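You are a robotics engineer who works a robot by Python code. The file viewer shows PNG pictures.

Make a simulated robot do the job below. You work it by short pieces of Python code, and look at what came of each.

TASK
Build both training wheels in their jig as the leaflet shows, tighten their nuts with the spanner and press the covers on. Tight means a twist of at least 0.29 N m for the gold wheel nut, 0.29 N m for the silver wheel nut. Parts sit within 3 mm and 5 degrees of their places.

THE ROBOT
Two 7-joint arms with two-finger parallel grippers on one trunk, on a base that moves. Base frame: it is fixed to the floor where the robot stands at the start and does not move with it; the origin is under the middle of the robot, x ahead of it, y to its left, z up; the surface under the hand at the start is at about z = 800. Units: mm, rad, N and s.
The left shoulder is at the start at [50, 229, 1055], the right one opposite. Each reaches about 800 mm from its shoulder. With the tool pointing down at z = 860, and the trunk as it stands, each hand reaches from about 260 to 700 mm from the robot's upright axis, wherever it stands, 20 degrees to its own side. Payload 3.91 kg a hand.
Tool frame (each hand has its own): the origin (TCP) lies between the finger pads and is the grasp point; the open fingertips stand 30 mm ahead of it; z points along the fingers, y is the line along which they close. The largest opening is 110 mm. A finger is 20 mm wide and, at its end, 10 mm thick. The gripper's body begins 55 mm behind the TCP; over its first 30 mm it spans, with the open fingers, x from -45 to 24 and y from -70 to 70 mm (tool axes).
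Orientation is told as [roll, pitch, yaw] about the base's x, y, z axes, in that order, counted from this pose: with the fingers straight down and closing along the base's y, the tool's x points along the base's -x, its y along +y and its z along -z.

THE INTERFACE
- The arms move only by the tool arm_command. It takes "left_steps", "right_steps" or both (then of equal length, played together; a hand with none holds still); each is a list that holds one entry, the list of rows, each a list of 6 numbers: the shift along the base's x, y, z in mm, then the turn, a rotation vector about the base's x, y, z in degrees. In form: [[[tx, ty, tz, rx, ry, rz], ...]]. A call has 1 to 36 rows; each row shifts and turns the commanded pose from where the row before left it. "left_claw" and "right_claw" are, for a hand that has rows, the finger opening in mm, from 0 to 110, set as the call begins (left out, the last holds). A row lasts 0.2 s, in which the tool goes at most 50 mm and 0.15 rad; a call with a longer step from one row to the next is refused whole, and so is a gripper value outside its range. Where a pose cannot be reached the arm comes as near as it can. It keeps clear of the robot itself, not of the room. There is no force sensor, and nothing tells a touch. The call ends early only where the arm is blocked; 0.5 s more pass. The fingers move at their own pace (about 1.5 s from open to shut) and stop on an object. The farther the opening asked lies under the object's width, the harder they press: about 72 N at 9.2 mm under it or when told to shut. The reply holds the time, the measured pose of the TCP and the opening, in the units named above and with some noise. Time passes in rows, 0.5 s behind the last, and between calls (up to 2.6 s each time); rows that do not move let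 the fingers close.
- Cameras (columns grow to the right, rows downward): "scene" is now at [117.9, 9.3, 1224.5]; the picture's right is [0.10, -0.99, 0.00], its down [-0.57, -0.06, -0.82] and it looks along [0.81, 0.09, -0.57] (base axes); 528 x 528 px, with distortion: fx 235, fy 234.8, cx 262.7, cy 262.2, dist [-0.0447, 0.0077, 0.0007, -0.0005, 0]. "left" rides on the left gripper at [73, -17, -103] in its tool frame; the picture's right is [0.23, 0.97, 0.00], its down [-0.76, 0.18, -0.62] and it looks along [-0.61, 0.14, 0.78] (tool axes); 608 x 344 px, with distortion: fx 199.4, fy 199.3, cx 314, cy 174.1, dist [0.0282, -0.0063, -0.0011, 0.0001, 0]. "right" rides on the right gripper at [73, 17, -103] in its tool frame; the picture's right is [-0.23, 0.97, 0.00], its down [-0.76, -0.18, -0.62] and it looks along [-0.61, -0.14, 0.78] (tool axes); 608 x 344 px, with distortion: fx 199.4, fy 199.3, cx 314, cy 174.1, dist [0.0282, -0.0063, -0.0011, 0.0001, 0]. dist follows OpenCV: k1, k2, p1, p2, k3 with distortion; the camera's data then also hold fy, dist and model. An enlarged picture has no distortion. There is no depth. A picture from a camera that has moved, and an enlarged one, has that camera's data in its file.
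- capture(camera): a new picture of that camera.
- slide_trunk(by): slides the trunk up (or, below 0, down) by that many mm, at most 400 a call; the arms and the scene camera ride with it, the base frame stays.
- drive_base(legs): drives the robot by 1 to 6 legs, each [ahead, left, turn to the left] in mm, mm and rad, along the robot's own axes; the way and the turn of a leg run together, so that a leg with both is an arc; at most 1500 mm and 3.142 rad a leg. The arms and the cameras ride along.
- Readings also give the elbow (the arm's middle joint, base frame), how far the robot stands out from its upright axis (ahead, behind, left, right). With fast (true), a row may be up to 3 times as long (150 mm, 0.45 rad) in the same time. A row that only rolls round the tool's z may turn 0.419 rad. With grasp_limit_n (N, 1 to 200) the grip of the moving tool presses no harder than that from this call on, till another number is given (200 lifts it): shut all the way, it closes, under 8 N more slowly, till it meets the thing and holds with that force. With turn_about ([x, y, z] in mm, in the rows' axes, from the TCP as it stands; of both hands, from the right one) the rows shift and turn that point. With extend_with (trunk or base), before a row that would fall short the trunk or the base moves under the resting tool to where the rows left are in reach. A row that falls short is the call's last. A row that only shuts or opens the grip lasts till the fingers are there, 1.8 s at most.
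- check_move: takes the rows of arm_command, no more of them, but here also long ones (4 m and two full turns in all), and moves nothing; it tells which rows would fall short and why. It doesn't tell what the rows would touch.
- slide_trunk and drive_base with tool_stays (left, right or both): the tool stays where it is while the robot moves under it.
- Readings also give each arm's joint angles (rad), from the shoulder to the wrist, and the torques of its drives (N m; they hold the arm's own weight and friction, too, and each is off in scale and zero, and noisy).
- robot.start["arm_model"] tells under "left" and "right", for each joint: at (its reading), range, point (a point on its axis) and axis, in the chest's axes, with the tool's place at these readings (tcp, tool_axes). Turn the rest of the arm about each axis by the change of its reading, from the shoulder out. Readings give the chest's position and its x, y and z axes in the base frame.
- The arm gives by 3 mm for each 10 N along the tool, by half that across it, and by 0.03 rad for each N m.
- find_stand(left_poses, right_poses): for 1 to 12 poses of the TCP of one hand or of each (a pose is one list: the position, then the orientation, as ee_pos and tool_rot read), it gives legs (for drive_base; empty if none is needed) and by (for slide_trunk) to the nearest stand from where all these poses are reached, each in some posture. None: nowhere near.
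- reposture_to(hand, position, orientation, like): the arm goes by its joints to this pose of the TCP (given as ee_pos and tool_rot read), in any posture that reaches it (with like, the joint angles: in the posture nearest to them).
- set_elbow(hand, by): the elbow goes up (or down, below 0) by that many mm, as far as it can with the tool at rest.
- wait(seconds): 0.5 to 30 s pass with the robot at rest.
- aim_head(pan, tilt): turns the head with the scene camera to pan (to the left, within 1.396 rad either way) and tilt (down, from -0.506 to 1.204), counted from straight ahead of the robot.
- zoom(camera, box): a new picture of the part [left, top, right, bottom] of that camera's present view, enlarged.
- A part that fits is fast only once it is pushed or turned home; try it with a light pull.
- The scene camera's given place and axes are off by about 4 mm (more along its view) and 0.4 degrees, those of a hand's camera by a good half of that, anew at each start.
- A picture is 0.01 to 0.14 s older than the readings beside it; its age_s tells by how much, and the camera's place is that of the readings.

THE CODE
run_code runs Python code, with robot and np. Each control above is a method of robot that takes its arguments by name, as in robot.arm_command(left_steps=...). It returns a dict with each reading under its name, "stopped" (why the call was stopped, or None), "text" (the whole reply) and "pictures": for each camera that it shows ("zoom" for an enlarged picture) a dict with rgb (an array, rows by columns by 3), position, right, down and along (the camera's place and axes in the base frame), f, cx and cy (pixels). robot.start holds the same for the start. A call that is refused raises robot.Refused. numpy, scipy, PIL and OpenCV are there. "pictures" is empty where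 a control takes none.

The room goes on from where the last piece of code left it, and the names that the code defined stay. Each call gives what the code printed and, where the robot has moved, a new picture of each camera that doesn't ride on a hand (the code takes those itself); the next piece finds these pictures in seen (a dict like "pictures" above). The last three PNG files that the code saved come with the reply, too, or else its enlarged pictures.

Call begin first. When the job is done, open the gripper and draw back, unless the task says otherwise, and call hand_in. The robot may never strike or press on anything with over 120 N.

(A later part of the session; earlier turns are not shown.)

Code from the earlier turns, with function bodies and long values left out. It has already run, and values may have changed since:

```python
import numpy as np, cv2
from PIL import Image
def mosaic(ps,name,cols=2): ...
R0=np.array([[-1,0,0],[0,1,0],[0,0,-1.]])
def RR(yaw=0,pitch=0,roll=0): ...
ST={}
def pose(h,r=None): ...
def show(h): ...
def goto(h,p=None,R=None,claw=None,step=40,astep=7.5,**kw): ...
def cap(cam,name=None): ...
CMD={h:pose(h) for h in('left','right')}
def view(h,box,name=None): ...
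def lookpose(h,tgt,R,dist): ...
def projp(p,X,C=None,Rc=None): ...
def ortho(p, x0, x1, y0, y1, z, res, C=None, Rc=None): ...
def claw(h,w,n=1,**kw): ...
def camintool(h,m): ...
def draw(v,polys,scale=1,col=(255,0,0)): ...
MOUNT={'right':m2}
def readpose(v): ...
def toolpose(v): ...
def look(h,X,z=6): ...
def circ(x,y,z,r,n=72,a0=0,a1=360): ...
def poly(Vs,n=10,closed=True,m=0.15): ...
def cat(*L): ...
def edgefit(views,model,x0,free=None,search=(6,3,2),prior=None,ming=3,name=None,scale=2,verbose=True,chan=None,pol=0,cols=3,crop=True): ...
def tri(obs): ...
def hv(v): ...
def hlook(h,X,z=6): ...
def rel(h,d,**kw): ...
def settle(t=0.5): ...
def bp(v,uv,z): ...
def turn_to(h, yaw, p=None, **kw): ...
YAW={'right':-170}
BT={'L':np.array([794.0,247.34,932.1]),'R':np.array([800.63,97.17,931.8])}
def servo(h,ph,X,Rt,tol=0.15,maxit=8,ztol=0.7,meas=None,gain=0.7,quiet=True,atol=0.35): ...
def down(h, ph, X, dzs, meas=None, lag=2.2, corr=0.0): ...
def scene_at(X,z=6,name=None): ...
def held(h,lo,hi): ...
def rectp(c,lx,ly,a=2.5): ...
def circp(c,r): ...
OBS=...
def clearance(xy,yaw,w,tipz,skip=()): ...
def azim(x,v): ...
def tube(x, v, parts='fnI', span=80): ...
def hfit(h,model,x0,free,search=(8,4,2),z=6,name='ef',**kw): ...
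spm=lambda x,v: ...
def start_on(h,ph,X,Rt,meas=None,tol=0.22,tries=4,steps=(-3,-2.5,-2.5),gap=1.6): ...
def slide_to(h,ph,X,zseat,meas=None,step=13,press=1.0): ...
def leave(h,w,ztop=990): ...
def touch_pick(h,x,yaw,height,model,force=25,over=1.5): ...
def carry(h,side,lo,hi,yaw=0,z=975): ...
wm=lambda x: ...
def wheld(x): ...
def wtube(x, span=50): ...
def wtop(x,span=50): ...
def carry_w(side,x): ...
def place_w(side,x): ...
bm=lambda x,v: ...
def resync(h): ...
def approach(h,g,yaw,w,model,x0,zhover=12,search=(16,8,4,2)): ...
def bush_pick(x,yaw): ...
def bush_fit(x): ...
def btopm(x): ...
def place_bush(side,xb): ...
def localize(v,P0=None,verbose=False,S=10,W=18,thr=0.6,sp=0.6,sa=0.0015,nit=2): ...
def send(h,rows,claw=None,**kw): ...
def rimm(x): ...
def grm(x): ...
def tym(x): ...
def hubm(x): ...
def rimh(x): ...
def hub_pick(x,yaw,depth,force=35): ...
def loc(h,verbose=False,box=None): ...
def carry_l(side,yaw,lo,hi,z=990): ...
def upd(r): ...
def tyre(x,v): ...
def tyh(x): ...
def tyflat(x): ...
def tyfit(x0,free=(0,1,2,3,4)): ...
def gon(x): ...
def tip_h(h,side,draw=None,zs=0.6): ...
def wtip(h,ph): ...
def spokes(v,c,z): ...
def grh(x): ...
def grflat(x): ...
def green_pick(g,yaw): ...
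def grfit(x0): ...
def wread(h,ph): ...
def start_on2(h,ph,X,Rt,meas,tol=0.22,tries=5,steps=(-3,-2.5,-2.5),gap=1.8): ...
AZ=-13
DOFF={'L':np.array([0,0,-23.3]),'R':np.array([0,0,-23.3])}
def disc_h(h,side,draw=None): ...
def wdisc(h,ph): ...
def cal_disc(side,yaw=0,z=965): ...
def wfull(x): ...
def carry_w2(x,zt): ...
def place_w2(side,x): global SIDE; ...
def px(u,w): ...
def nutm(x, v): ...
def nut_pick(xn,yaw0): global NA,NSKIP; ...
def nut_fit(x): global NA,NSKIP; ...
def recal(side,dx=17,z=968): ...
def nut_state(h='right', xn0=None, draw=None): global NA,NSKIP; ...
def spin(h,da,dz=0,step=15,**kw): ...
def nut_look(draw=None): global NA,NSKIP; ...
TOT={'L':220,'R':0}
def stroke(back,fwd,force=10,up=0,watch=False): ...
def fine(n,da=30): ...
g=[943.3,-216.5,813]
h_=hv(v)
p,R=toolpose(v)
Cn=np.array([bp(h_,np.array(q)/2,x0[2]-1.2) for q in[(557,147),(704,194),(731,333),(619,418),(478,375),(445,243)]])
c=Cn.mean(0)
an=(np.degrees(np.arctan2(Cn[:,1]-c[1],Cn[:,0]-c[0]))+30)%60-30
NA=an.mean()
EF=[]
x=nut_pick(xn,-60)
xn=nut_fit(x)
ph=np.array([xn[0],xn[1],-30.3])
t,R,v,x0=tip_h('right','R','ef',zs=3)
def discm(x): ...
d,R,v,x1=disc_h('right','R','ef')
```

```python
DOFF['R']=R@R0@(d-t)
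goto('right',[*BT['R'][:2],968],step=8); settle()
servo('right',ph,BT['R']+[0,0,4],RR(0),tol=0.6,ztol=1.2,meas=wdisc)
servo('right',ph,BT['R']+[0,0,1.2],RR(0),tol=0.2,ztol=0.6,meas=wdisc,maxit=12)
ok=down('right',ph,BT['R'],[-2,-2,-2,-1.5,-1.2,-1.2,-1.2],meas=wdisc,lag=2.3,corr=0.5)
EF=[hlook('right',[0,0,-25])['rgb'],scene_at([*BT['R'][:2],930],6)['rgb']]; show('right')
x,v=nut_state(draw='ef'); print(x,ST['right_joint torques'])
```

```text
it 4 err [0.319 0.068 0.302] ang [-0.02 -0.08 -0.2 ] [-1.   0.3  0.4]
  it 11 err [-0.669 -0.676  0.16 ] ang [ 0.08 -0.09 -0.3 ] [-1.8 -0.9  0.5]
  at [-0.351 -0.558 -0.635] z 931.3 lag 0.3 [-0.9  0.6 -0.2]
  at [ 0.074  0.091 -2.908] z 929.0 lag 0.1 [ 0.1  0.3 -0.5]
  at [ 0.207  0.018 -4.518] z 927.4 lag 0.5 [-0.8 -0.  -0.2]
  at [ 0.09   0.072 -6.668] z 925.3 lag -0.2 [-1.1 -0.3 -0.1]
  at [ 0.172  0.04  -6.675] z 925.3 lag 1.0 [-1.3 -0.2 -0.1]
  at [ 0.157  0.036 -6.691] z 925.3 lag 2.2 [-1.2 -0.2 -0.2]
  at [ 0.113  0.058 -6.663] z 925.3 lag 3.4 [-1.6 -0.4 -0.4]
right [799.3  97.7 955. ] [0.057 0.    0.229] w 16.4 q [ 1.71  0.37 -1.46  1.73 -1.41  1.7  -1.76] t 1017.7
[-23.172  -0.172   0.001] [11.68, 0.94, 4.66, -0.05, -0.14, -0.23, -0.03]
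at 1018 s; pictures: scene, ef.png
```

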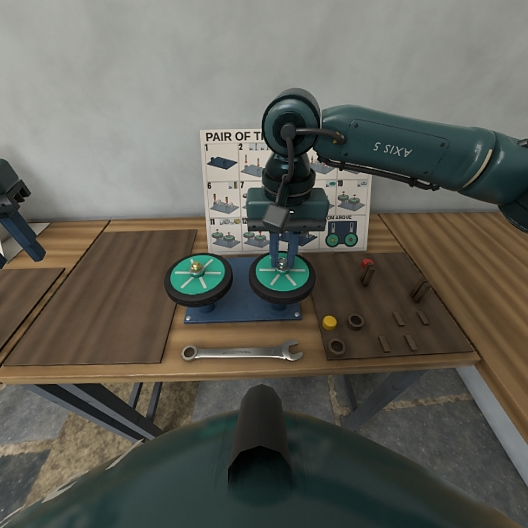

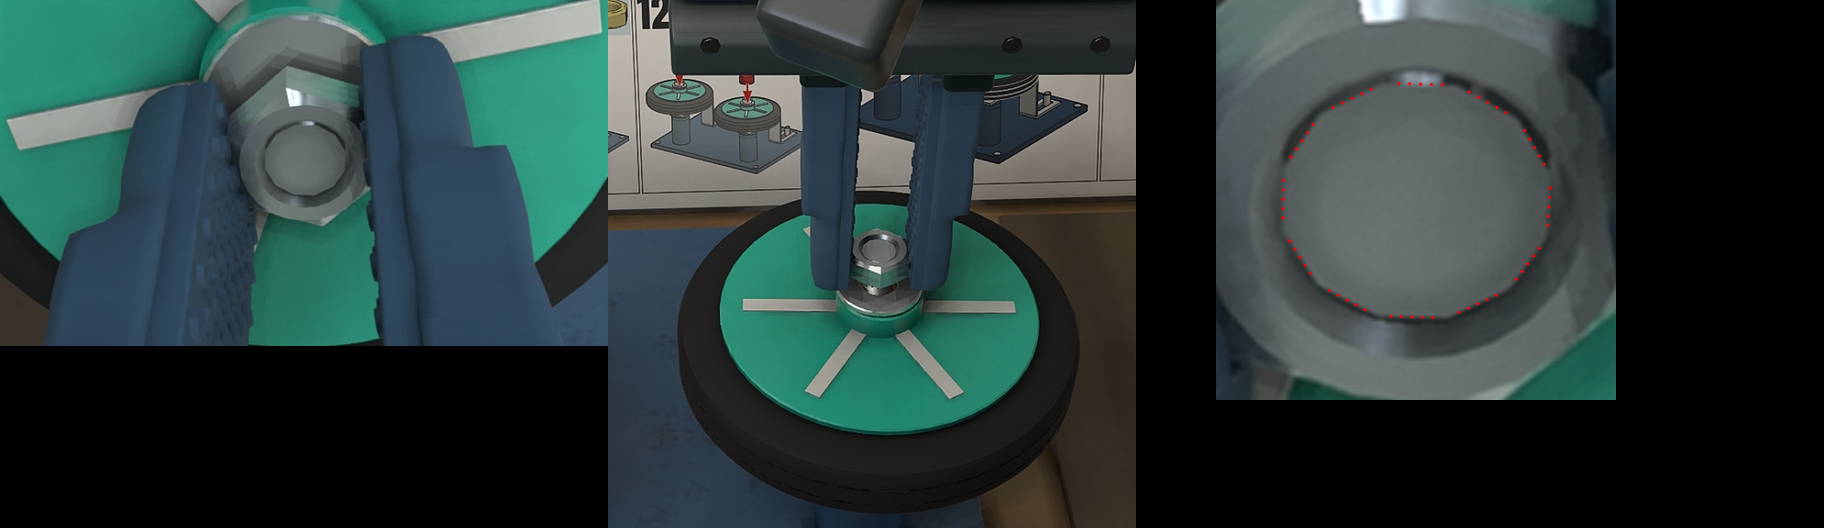

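```python
EF=[]
for i in range(2):
    spin('right',-125,-0.2); TOT['R']+=125; x,v=nut_state(); print(YAW['right'],'tip hz',x,pose('right')[0],ST['right_joint torques'][6],ST['right_gripper_width'])
assert x[0]>-22.6
rel('right',[0,0,2.0])
ok=stroke(300,300,up=2.0); assert ok
ok=stroke(300,300); assert ok
t,v=nut_look('ef'); print(t); EF.append(v['rgb'])
claw('right',27); spin('right',300,step=22); claw('right',0,grasp_limit_n=6); settle(2); print(ST['right_gripper_width'])
ok=fine(5,60)
t,v=nut_look('ef'); print(t); EF.append(v['rgb']); mosaic(EF,'ef',2)
```

```text
-125 tip hz [-22.664 124.882   0.006] [800.3  97.4 955.3] -0.01 16.4
-250 tip hz [ -22.116 -110.243   -0.006] [800.4  97.6 954.8] 0.0 16.4
  tot 350 yaw -50 z [800.1  96.3 955.2] w 16.5 16.5 tq7 0.0 q7 -0.887
  tot 450 yaw -150 z [800.4  98.1 956.4] w 16.5 16.5 tq7 -0.01 q7 0.836
  tot 550 yaw -250 z [800.2  98.  955.9] w 16.5 16.6 tq7 -0.02 q7 2.539
  tot 650 yaw -50 z [801.   97.5 954.5] w 16.5 16.5 tq7 0.04 q7 -0.894
  tot 750 yaw -150 z [800.6  97.3 954.1] w 16.5 16.5 tq7 -0.01 q7 0.841
  tot 850 yaw -250 z [800.2  98.8 954.7] w 16.5 16.5 tq7 -0.07 q7 2.548
[  -0.624   -0.117  -21.221 -110.618    5.03 ]
17.1
  tot 910 yaw -10 meas 0.09 z 954.4 w 17.1 tq7 -0.02
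  tot 970 yaw -70 meas -0.19 z 954.2 w 17.1 tq7 -0.04
  tot 1030 yaw -130 meas -0.0 z 953.2 w 17.1 tq7 -0.03
  tot 1090 yaw -190 meas 0.23 z 953.1 w 17.1 tq7 -0.1
  tot 1150 yaw -250 meas 0.07 z 953.4 w 17.1 tq7 -0.08
[  -0.927   -0.107  -19.938 -111.072    5.03 ]
at 1060 s; pictures: scene, ef.png
```

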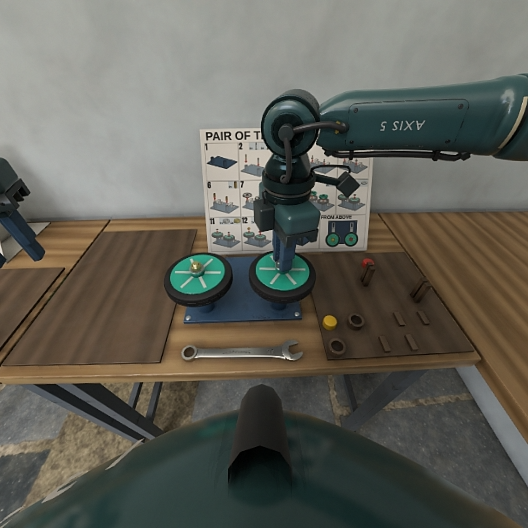

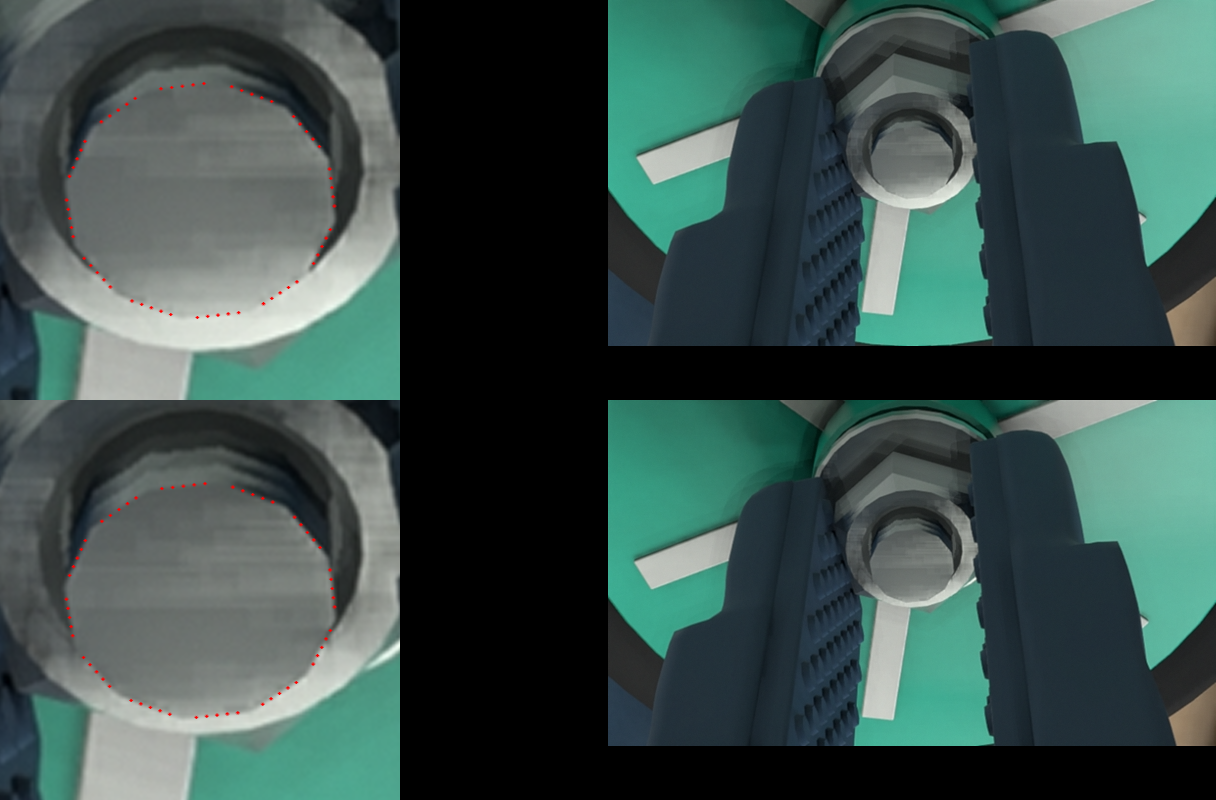

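```python
claw('right',27); rel('right',[0,0,0.8]); spin('right',300,step=22); claw('right',0,grasp_limit_n=6); settle(2); print(ST['right_gripper_width'])
ok=fine(4,30)
if ok: ok=fine(12,15)
EF=[]; t,v=nut_look('ef'); print(t); EF.append(v['rgb']); mosaic(EF,'ef',3)
```

```text
16.6
  tot 1180 yaw 20 meas 0.11 z 953.8 w 16.6 tq7 -0.04
  tot 1210 yaw -10 meas 0.09 z 953.7 w 16.6 tq7 -0.05
  tot 1240 yaw -40 meas -0.05 z 953.5 w 16.6 tq7 -0.03
  tot 1270 yaw -70 meas 0.04 z 953.5 w 16.6 tq7 -0.08
  tot 1285 yaw -85 meas -0.03 z 953.8 w 16.6 tq7 -0.01
  tot 1300 yaw -100 meas -0.1 z 953.8 w 16.6 tq7 0.01
  tot 1315 yaw -115 meas 0.12 z 953.7 w 16.6 tq7 0.05
  tot 1330 yaw -130 meas 0.11 z 953.7 w 16.6 tq7 0.07
  tot 1345 yaw -145 meas 0.1 z 953.8 w 17.0 tq7 0.06
  resistance
[ -0.267  -0.08  -20.836 143.32    5.03 ]
at 1077 s; pictures: scene, ef.png
```

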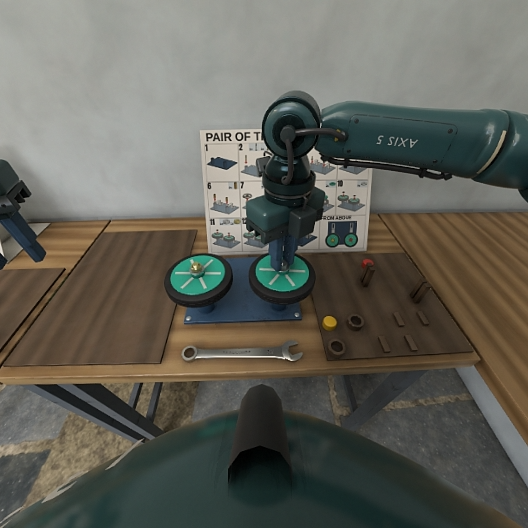

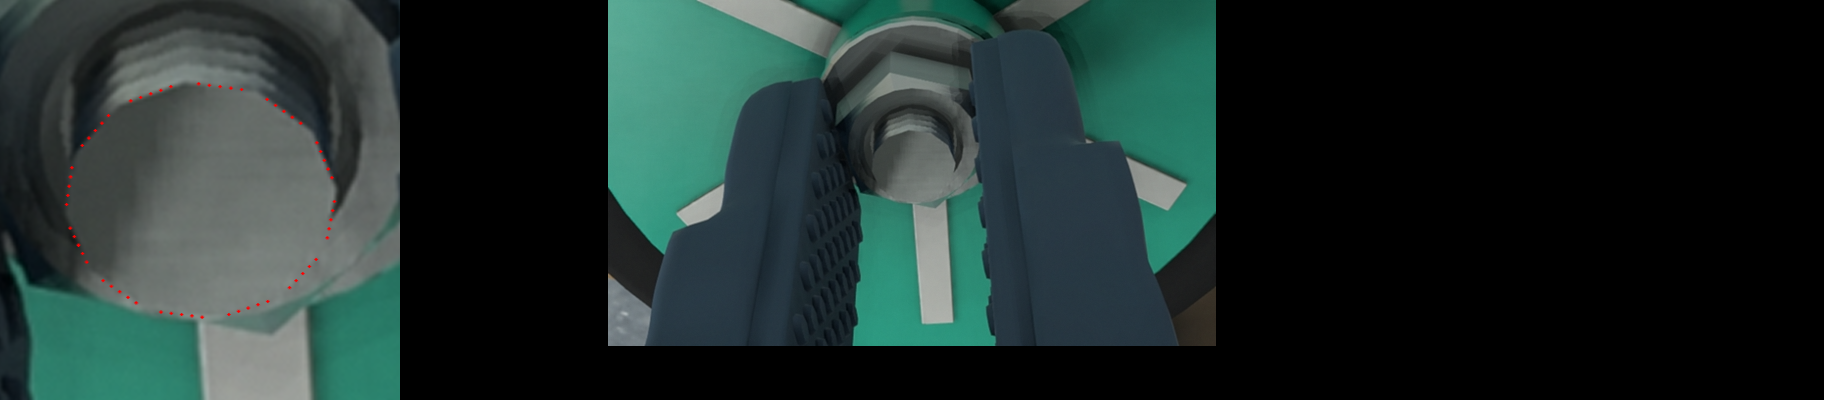

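```python
claw('right',30); rel('right',[0,0,20],step=10); rel('right',[0,0,20],step=20)
turn_to('right',0,[*BT['R'][:2],995],claw=60); resync('right')
NV={}
for s_ in 'RL':
    goto('right',[BT[s_][0]+35,BT[s_][1],995],RR(0),step=30); goto('right',[BT[s_][0]+35,BT[s_][1],972],step=12); settle()
    NV[s_]=look('right',BT[s_]+[0,0,-6]); rel('right',[0,0,23])
claw('right',110)
SV=[]
for a_ in [([712,165,803],0,15,0,260),([712,165,803],-90,0,0,300),([712,165,803],-170,0,0,290)]:
    R=RR(*a_[1:4]); pp=lookpose('right',a_[0],R,a_[4]); print(pp)
```

```text
resync [ 0.463  0.358 -0.4  ] [-0.11  0.06  0.06]
[710.815 171.465 939.608]
[722.075 218.348 970.746]
[761.983 164.5   961.721]
at 1091 s; pictures: scene, 2158_zoom.png, 2163_zoom.png
```

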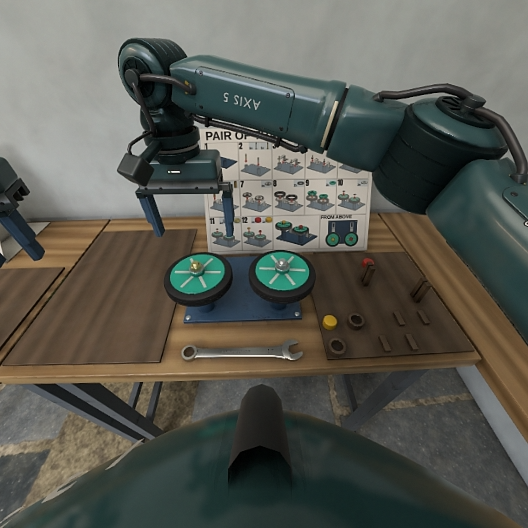

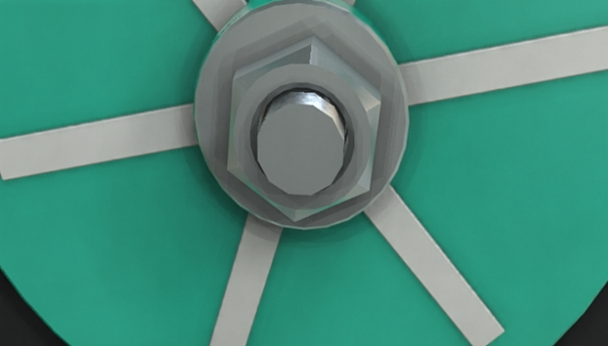

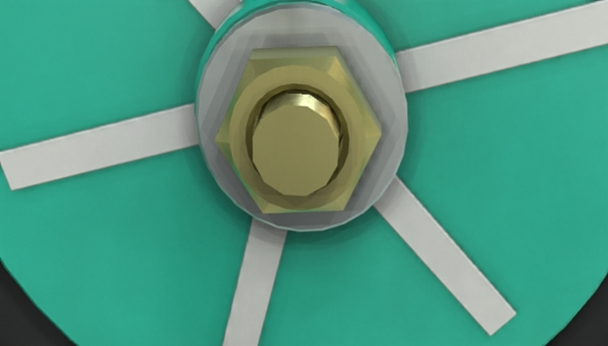

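```python
SV=[]
def both(tag):
    SV.append(look('right',[712,250,803],5)); SV.append(look('right',[712,80,803],5)); SV.append(look('right',[712,165,803],2.2))
goto('right',[700,170,1000],RR(0,15),step=30); goto('right',[700,170,960],step=20); settle(); both(0)
goto('right',[700,170,1000],RR(0)); goto('right',[690,130,1000]); settle(); g0=scene_at([690,130,1050],2.4); p0=pose('right')
turn_to('right',-90,[690,130,1000],claw=36); settle(); g1=scene_at([690,130,1050],2.4); p1=pose('right')
claw('right',110); turn_to('right',-90,[700,230,990]); settle(); both(1)
mosaic(SV,'tr',3)
def box3(v,pp,x0,x1,y0,y1,z0,z1):
    p,R=pp; C=np.array([[x,y,z] for x in(x0,x1) for y in(y0,y1) for z in(z0,z1)])@R.T+p
    u=projp(v,C,*v['P']); return [u[list(e)] for e in[(0,1),(2,3),(4,5),(6,7),(0,2),(1,3),(4,6),(5,7),(0,4),(1,5),(2,6),(3,7)]]
mosaic([draw(g0,box3(g0,p0,-45,24,-70,70,-85,-55),1.6),draw(g1,box3(g1,p1,-45,24,-70,70,-85,-55),1.6)],'v',2)
```

```text
at 1103 s; pictures: scene, tr.png, v.png
```

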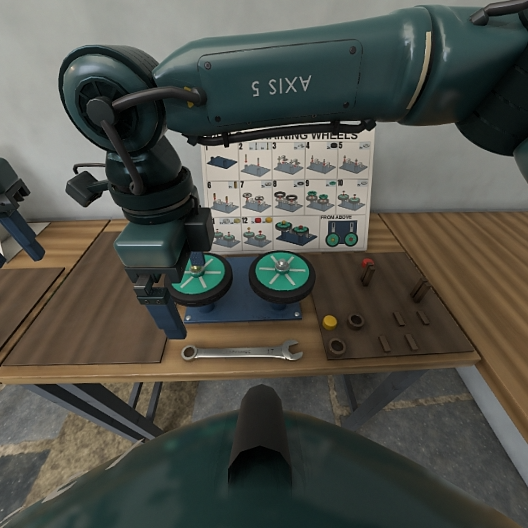

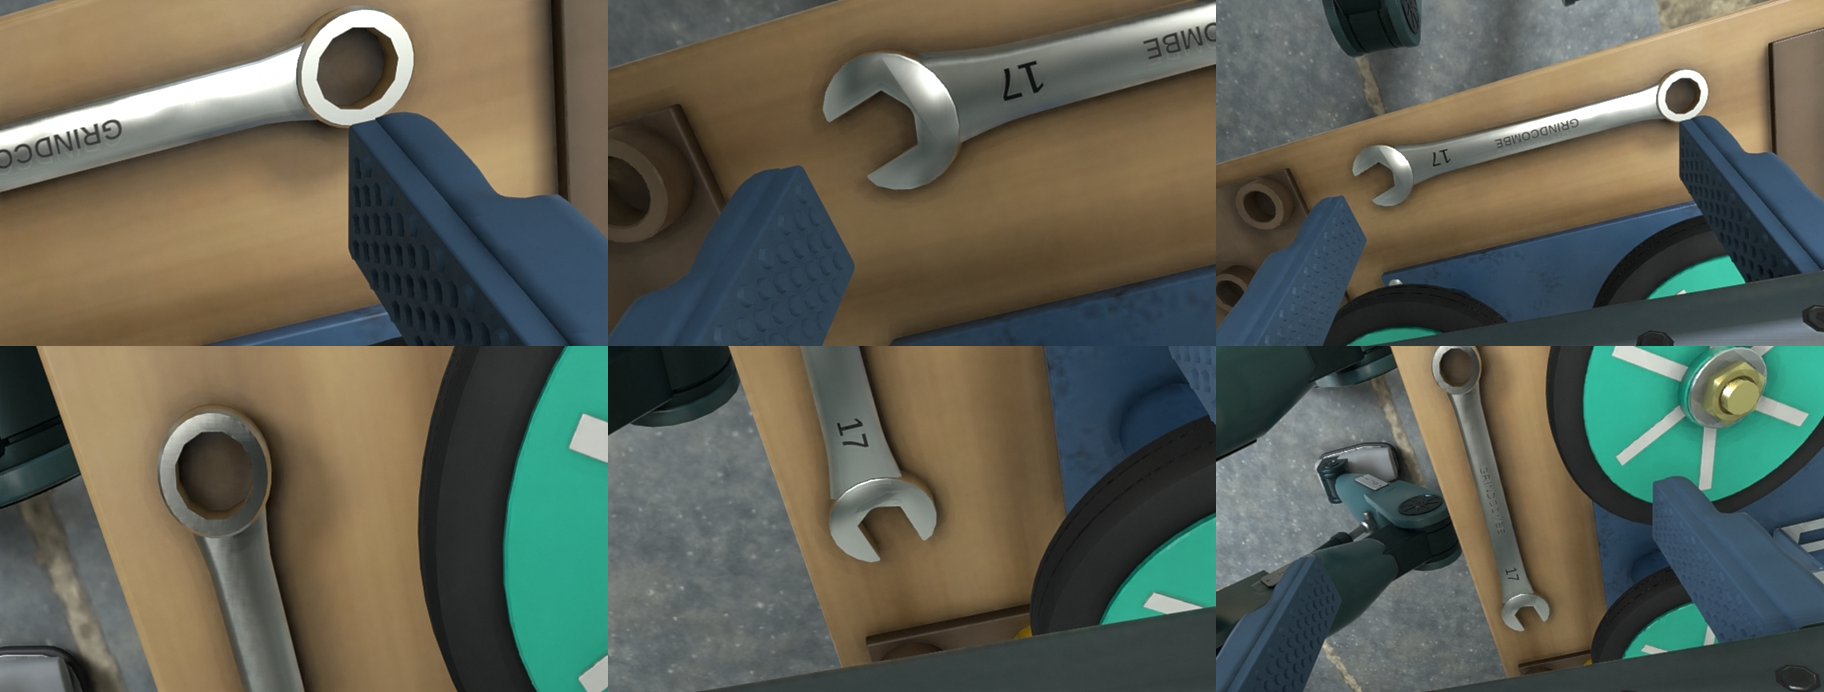

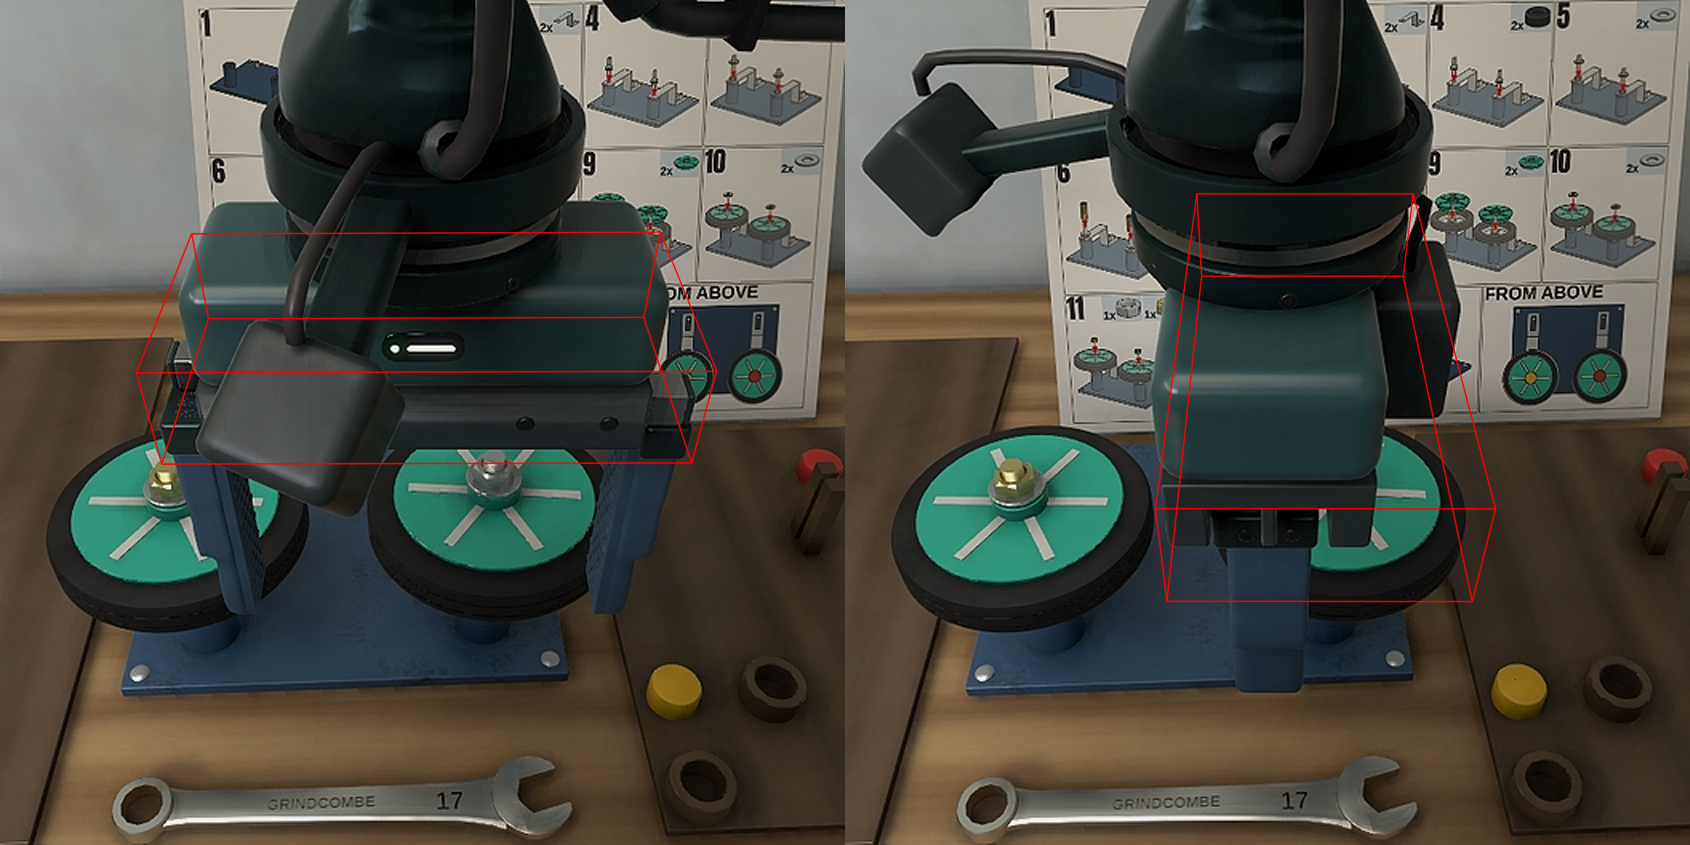

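```python
L=dict(ring=[(SV[0],(357,67)),(SV[3],(214,474-346))],
 tipA=[(SV[1],(829-608,123)),(SV[4],(877-608,562-346))],
 tipB=[(SV[1],(866-608,180)),(SV[4],(923-608,543-346))],
 inA=[(SV[1],(882-608,91)),(SV[4],(862-608,525-346))],
 inB=[(SV[1],(917-608,146)),(SV[4],(901-608,508-346))])
SP={}
for n,ob in L.items():
    SP[n]=tri(ob); print(n,SP[n],[float(np.round(np.linalg.norm(projp(v,SP[n],*v['P'])[0]-uv),1)) for v,uv in ob])
def ring12(x):
    t=np.radians(x[3]+30*np.arange(12)); return cat(poly(np.c_[x[0]+x[4]*np.cos(t),x[1]+x[4]*np.sin(t),np.full(12,x[2])],5,True,0.2),circ(x[0],x[1],x[2],x[5],48))
EF=[]
for a0 in(2.5,17.5): xr=edgefit([SV[0],SV[3]],ring12,[*SP['ring'],a0,10,14],search=(5,3,2),name='ef',cols=4)
ims=[]
for v in(SV[2],SV[5],g0):
    im,_=ortho(v,660,770,30,300,805,0.2,*v['P']); im=im.copy()
    for xx in range(670,770,10): cv2.line(im,(0,int((770-xx)/0.2)),(im.shape[1],int((770-xx)/0.2)),(255,255,0),1); cv2.putText(im,str(xx),(2,int((770-xx)/0.2)-2),0,0.4,(255,255,255))
    for yy in range(40,300,20): cv2.line(im,(int((300-yy)/0.2),0),(int((300-yy)/0.2),im.shape[0]),(255,255,0),1); cv2.putText(im,str(yy),(int((300-yy)/0.2)+2,12),0,0.4,(255,255,255))
    ims.append(im)
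mosaic(ims[:2],'v',1)
```

```text
ring [692.284 261.963 810.288] [1.0, 0.9]
tipA [695.649  64.214 812.445] [2.3, 1.7]
tipB [713.424  68.155 811.139] [2.2, 1.7]
inA [692.086  78.899 806.877] [1.7, 1.3]
inB [707.789  84.892 809.623] [0.7, 0.5]
fit [692.582 261.36  811.801   2.41    9.755  13.286] n 186 med px 0.19 inl 0.74
fit [692.558 261.365 811.809  17.679   9.825  13.286] n 192 med px 0.48 inl 0.69
at 1103 s; pictures: ef.png, v.png
```

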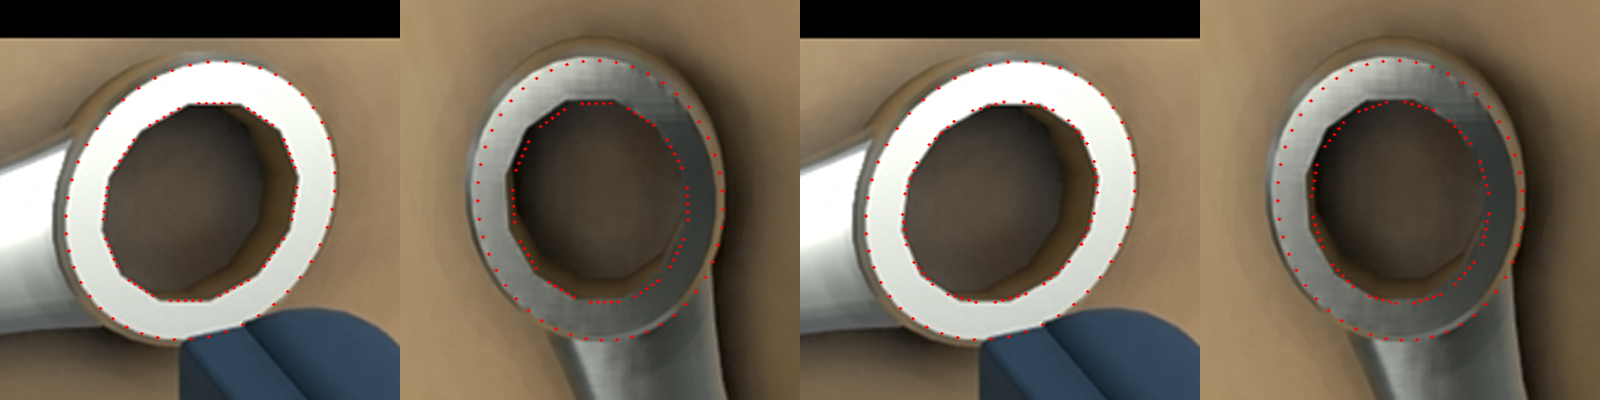

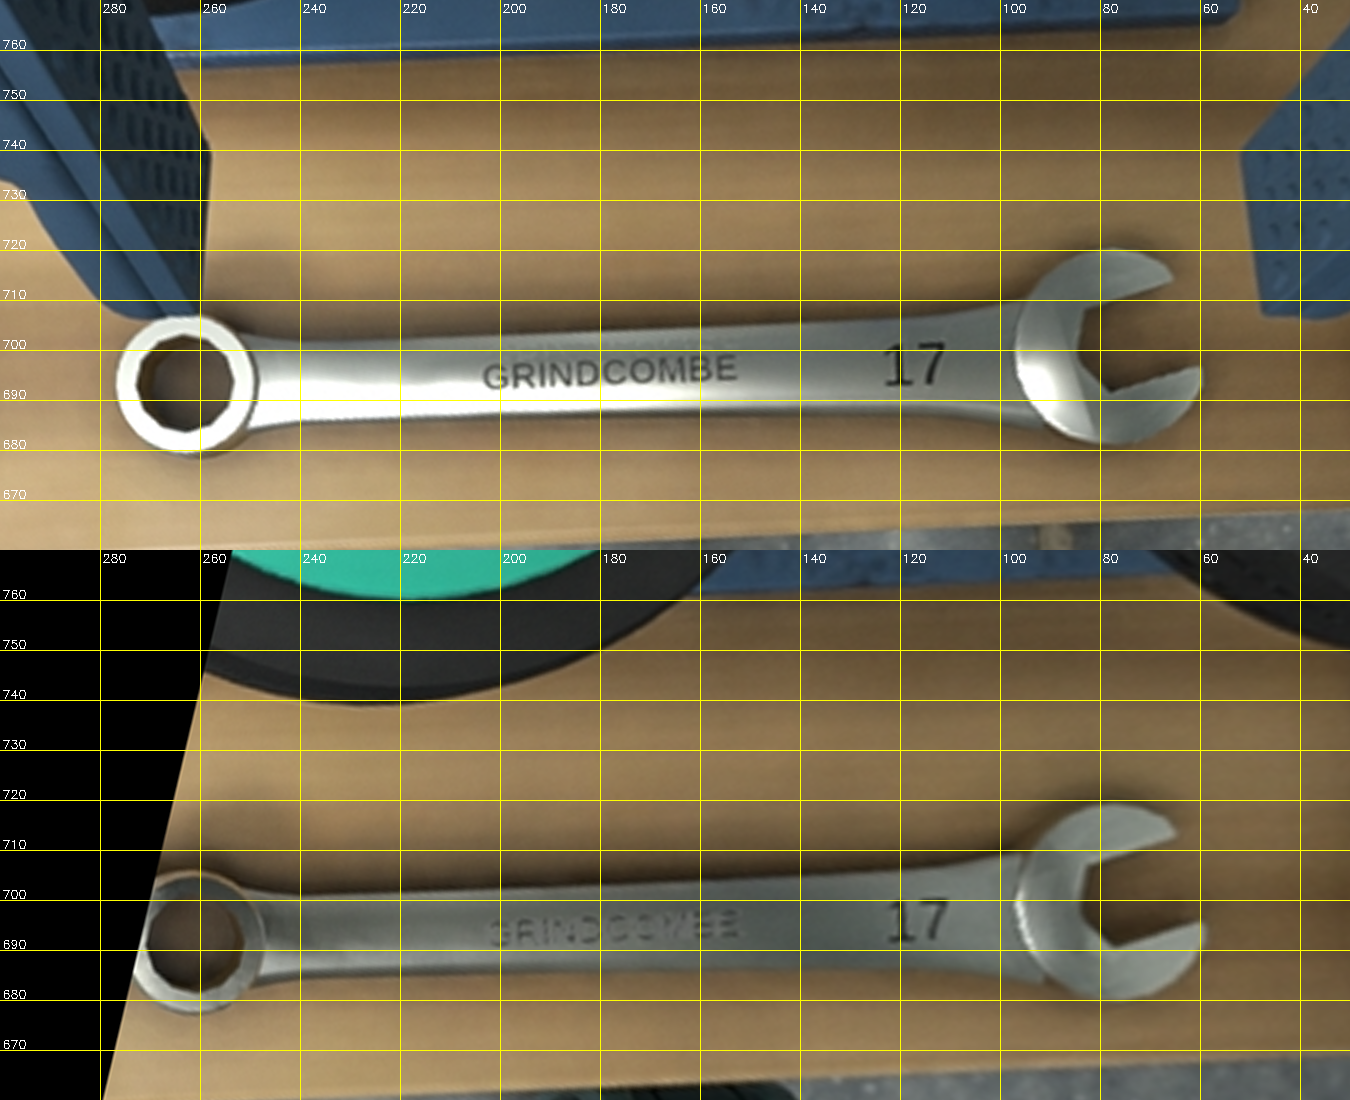

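```python
turn_to('right',-20,[740,-190,1020]); 
AZ=13
goto('left',[700,330,1010],RR(40),step=30); YAW['left']=40
SA=92.45; SPC=np.array([692.4,261.6])
def sp_pt(s): return SPC-s*np.array([np.cos(np.radians(SA)),np.sin(np.radians(SA))])
gp=sp_pt(94.5); print(gp)
turn_to('left',SA,[gp[0]-2,gp[1],990],claw=28); resync('left')
goto('left',[gp[0]-2,gp[1],870],RR(SA),step=20); settle(); show('left')
v=view('left',[200,0,440,136]); v['P']=readpose(v)
s=scene_at([740,170,900],3); mosaic([v,s],'v',2)
```

```text
[696.44  167.186]
  resync [0.76  0.214 1.9  ] [-0.13  0.28 -0.61]
left [695.  167.7 870.4] [ 0.401  0.115 91.902] w 27.6 q [ 2.19  0.24 -2.13  2.15 -1.19  0.96  0.07] t 1112.5
at 1113 s; pictures: scene, v.png
```

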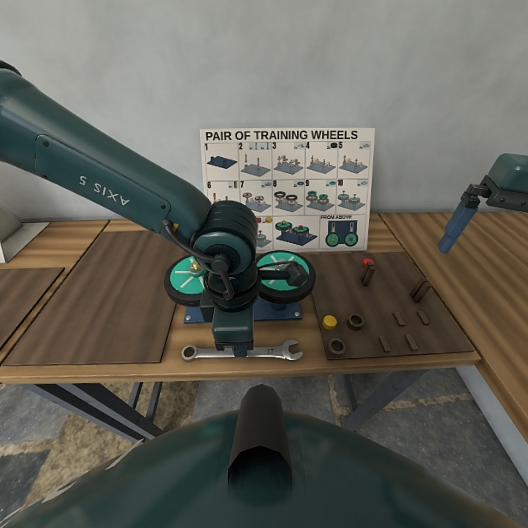

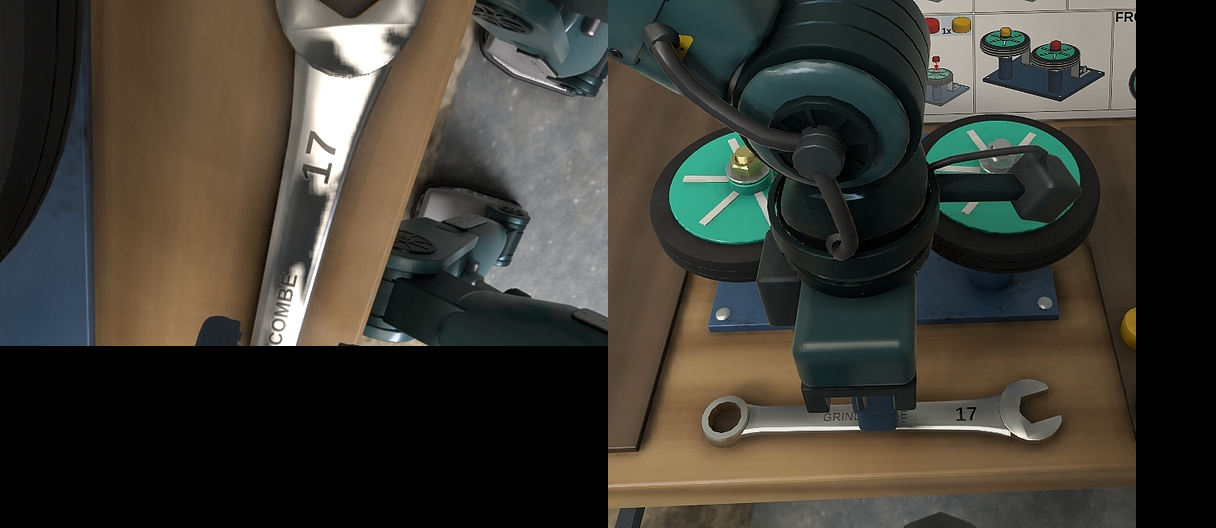

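```python
def resync2(h):
    settle(); CMD[h]=pose(h)
resync2('left'); h_=hv(v)
e1=np.array([bp(h_,q,804.5-870.4) for q in[(268,250),(253,340)]]); e2=np.array([bp(h_,q,804.5-870.4) for q in[(322,250),(300,340)]]); print(e1,e2)
goto('left',[gp[0]-0.5,gp[1],845],RR(SA,0,-1.5),step=8); show('left'); print(ST['left_joint torques'])
goto('left',[gp[0]-0.5,gp[1],834],step=4); show('left'); print(ST['left_joint torques'])
goto('left',[gp[0]-0.5,gp[1],829.5],step=2.5); settle(); show('left'); print(ST['left_joint torques'])
v=hlook('left',[-25,0,-27],2.5); s=scene_at([740,170,860],3.5); mosaic([v,s],'v',2)
```

```text
[[-19.376  -9.755 -65.9  ]
 [ 14.306  -8.513 -65.9  ]] [[-23.47    7.732 -65.9  ]
 [ 10.301   8.548 -65.9  ]]
left [696.4 166.2 845.4] [-1.719 -0.344 92.934] w 27.6 q [ 2.18  0.18 -2.2   2.16 -1.28  0.88  0.17] t 1114.1
[15.1, 1.01, 3.33, -1.2, -0.03, -0.06, -0.14]
left [696.5 166.3 834.5] [-1.719 -0.344 92.934] w 27.6 q [ 2.15  0.17 -2.22  2.16 -1.32  0.86  0.19] t 1115.0
[14.81, 0.94, 3.52, -1.22, -0.06, -0.14, -0.1]
left [696.4 167.4 829.8] [-1.604 -0.344 92.876] w 27.6 q [ 2.15  0.16 -2.23  2.15 -1.33  0.85  0.19] t 1116.4
[14.38, 1.13, 3.26, -0.89, 0.04, -0.01, -0.15]
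at 1116 s; pictures: scene, v.png
```

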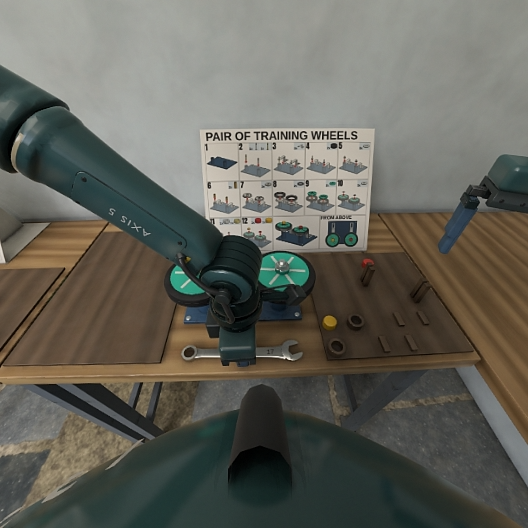

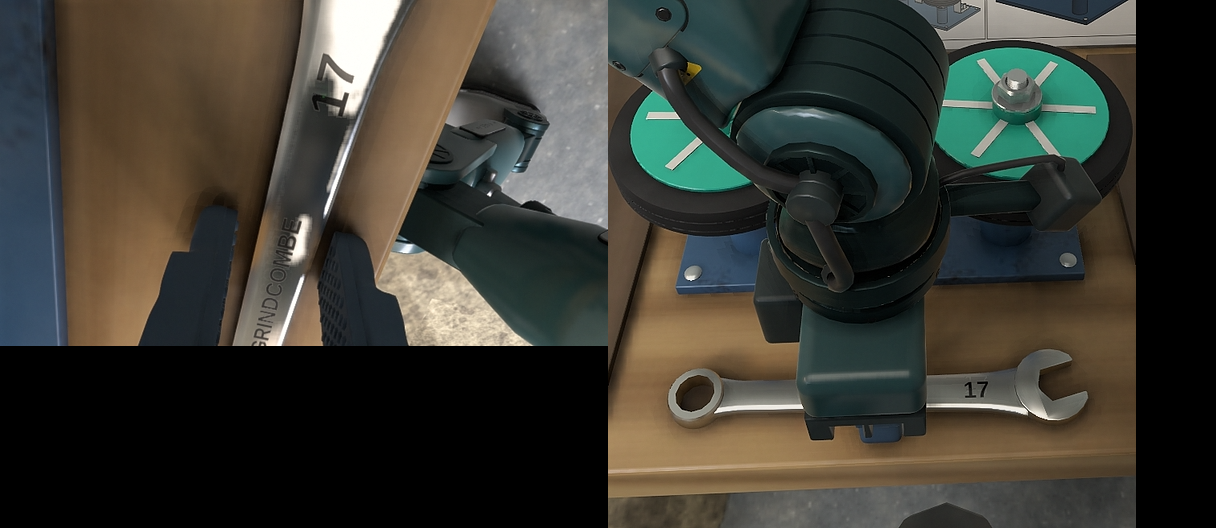

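```python
claw('left',0,grasp_limit_n=50); settle(); show('left')
rel('left',[-1,0,10],step=3); held('left',12,18); rel('left',[-2,0,55],step=10); held('left',12,18); settle()
v=hlook('left',[-25,0,-27],2.5); s=scene_at([700,170,860],3.5); mosaic([v,s],'v',2)
```

```text
left [696.4 167.5 829.8] [-1.547 -0.286 92.762] w 17.0 q [ 2.15  0.16 -2.23  2.15 -1.33  0.85  0.19] t 1117.8
at 1121 s; pictures: scene, v.png
```

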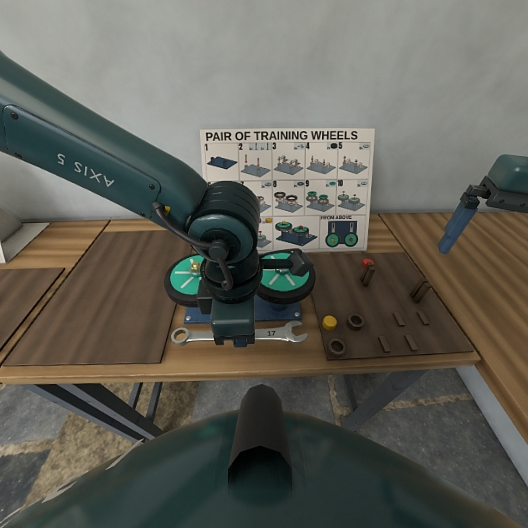

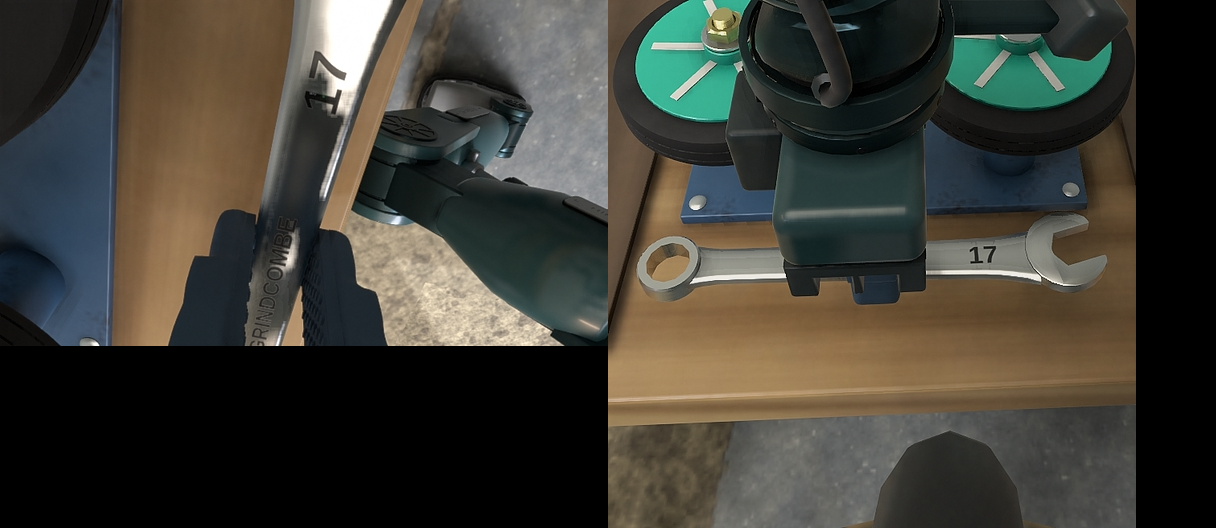

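```python
import inspect
print(list(ST.keys()))
show('left'); show('right')
```

```text
['stopped', 'time_s', 'left_ee_pos', 'left_tool_rot', 'left_gripper_width', 'left_joint angles', 'left_joint torques', 'left_elbow', 'right_ee_pos', 'right_tool_rot', 'right_gripper_width', 'right_joint angles', 'right_joint torques', 'right_elbow', 'trunk travel left (down, up)', 'robot x, y, heading', 'stands out', 'chest position', 'chest axes', 'head pan, tilt', "right joints allow a turn about the tool's z of", 'stopped in row 3 (right hand)', "left joints allow a turn about the tool's z of", 'left hand out of reach, approached as far as the arm can']
left [692.9 165.5 895.6] [-1.547 -0.286 92.762] w 17.0 q [ 2.25  0.26 -2.09  2.17 -1.15  1.    0.09] t 1121.0
right [ 740.8 -191.6 1021.9] [  0.057  -0.172 -19.939] w 110.0 q [ 1.92  1.25 -1.44  2.03 -1.25  1.92 -1.95] t 1121.0
at 1121 s; pictures: none, as the robot has not moved
```

```python
p=cap('scene'); Image.fromarray(p['rgb']).resize((1056,1056),Image.BICUBIC).save('a.png')
v=view('left'); Image.fromarray(v['rgb']).resize((1216,688),Image.BICUBIC).save('b.png')
```

```text
Traceback (most recent call last):
  File "code140", line 2, in <module>
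    v=view('left'); Image.fromarray(v['rgb']).resize((1216,688),Image.BICUBIC).save('b.png')
TypeError: view() missing 1 required positional argument: 'box'
at 1121 s; pictures: a.png
```

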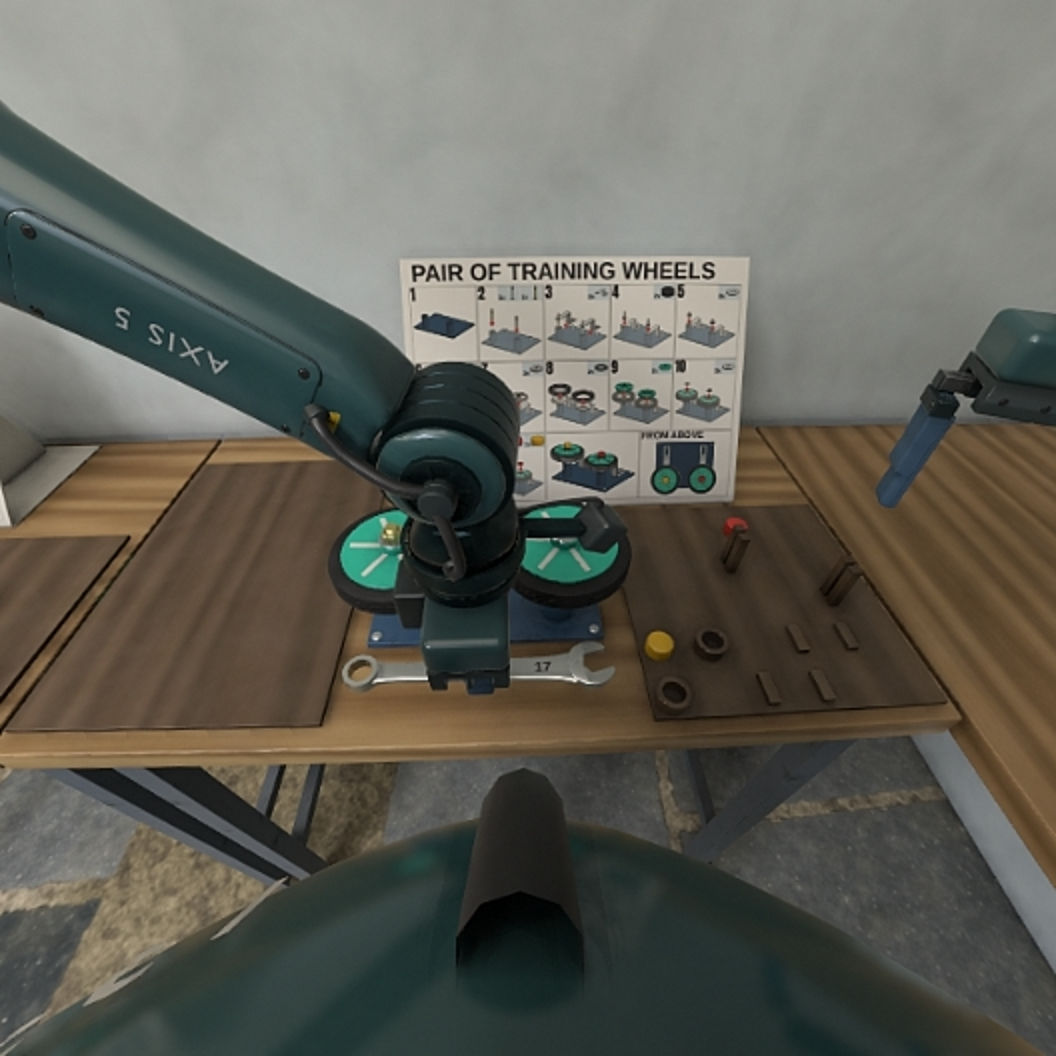

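```python
p=cap('left'); Image.fromarray(p['rgb']).resize((1216,688),Image.BICUBIC).save('b.png')
v=scene_at(np.array([700,78,868.]),6,'c')
v2=scene_at(np.array([692,261,868.]),6,'d')
c,Rct=camintool('left',MOUNT['left']); print(R0@c, R0@Rct)
```

```text
[-75.555 -15.145 106.397] [[-0.227  0.763  0.605]
 [ 0.974  0.18   0.138]
 [-0.003  0.62  -0.784]]
at 1121 s; pictures: b.png, c.png, d.png
```

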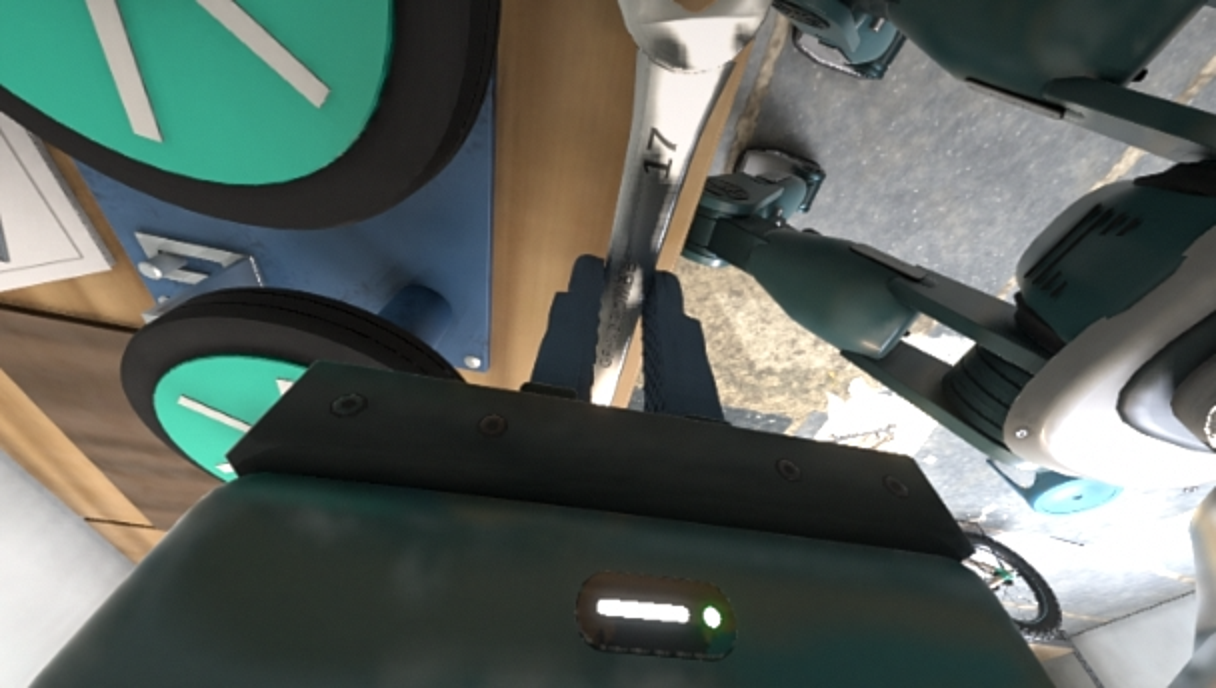

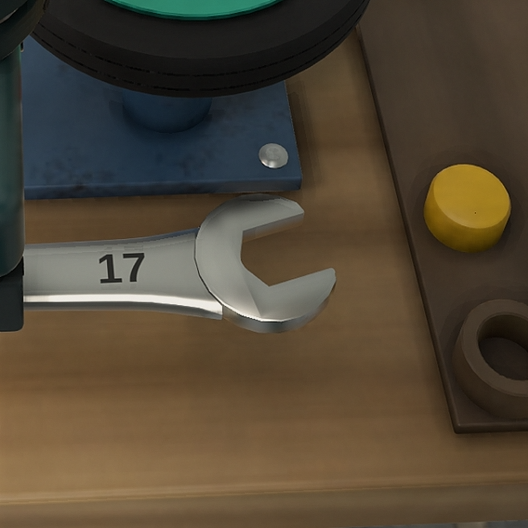

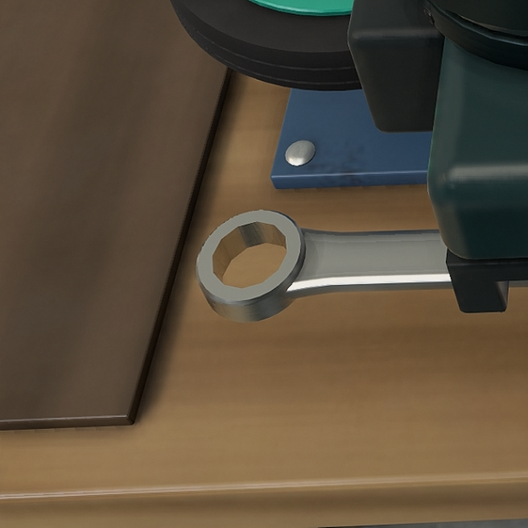

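```python
h='left'
goto(h,[693,455,897],step=20); held(h,15,19)
goto(h,[775,455,897],step=20); held(h,15,19)
resync(h)
goto(h,[775,455,850],step=12); settle(); show(h)
v=scene_at(np.array([775,455,815.]),3,'a')
```

```text
Traceback (most recent call last):
  File "code142", line 3, in <module>
    goto(h,[775,455,897],step=20); held(h,15,19)
                                   ~~~~^^^^^^^^^
  File "code57", line 3, in held
    w=ST[h+'_gripper_width']; assert lo<w<hi, f'grip width {w}'
                                     ^^^^^^^
AssertionError: grip width 0.1
at 1126 s; pictures: scene
```

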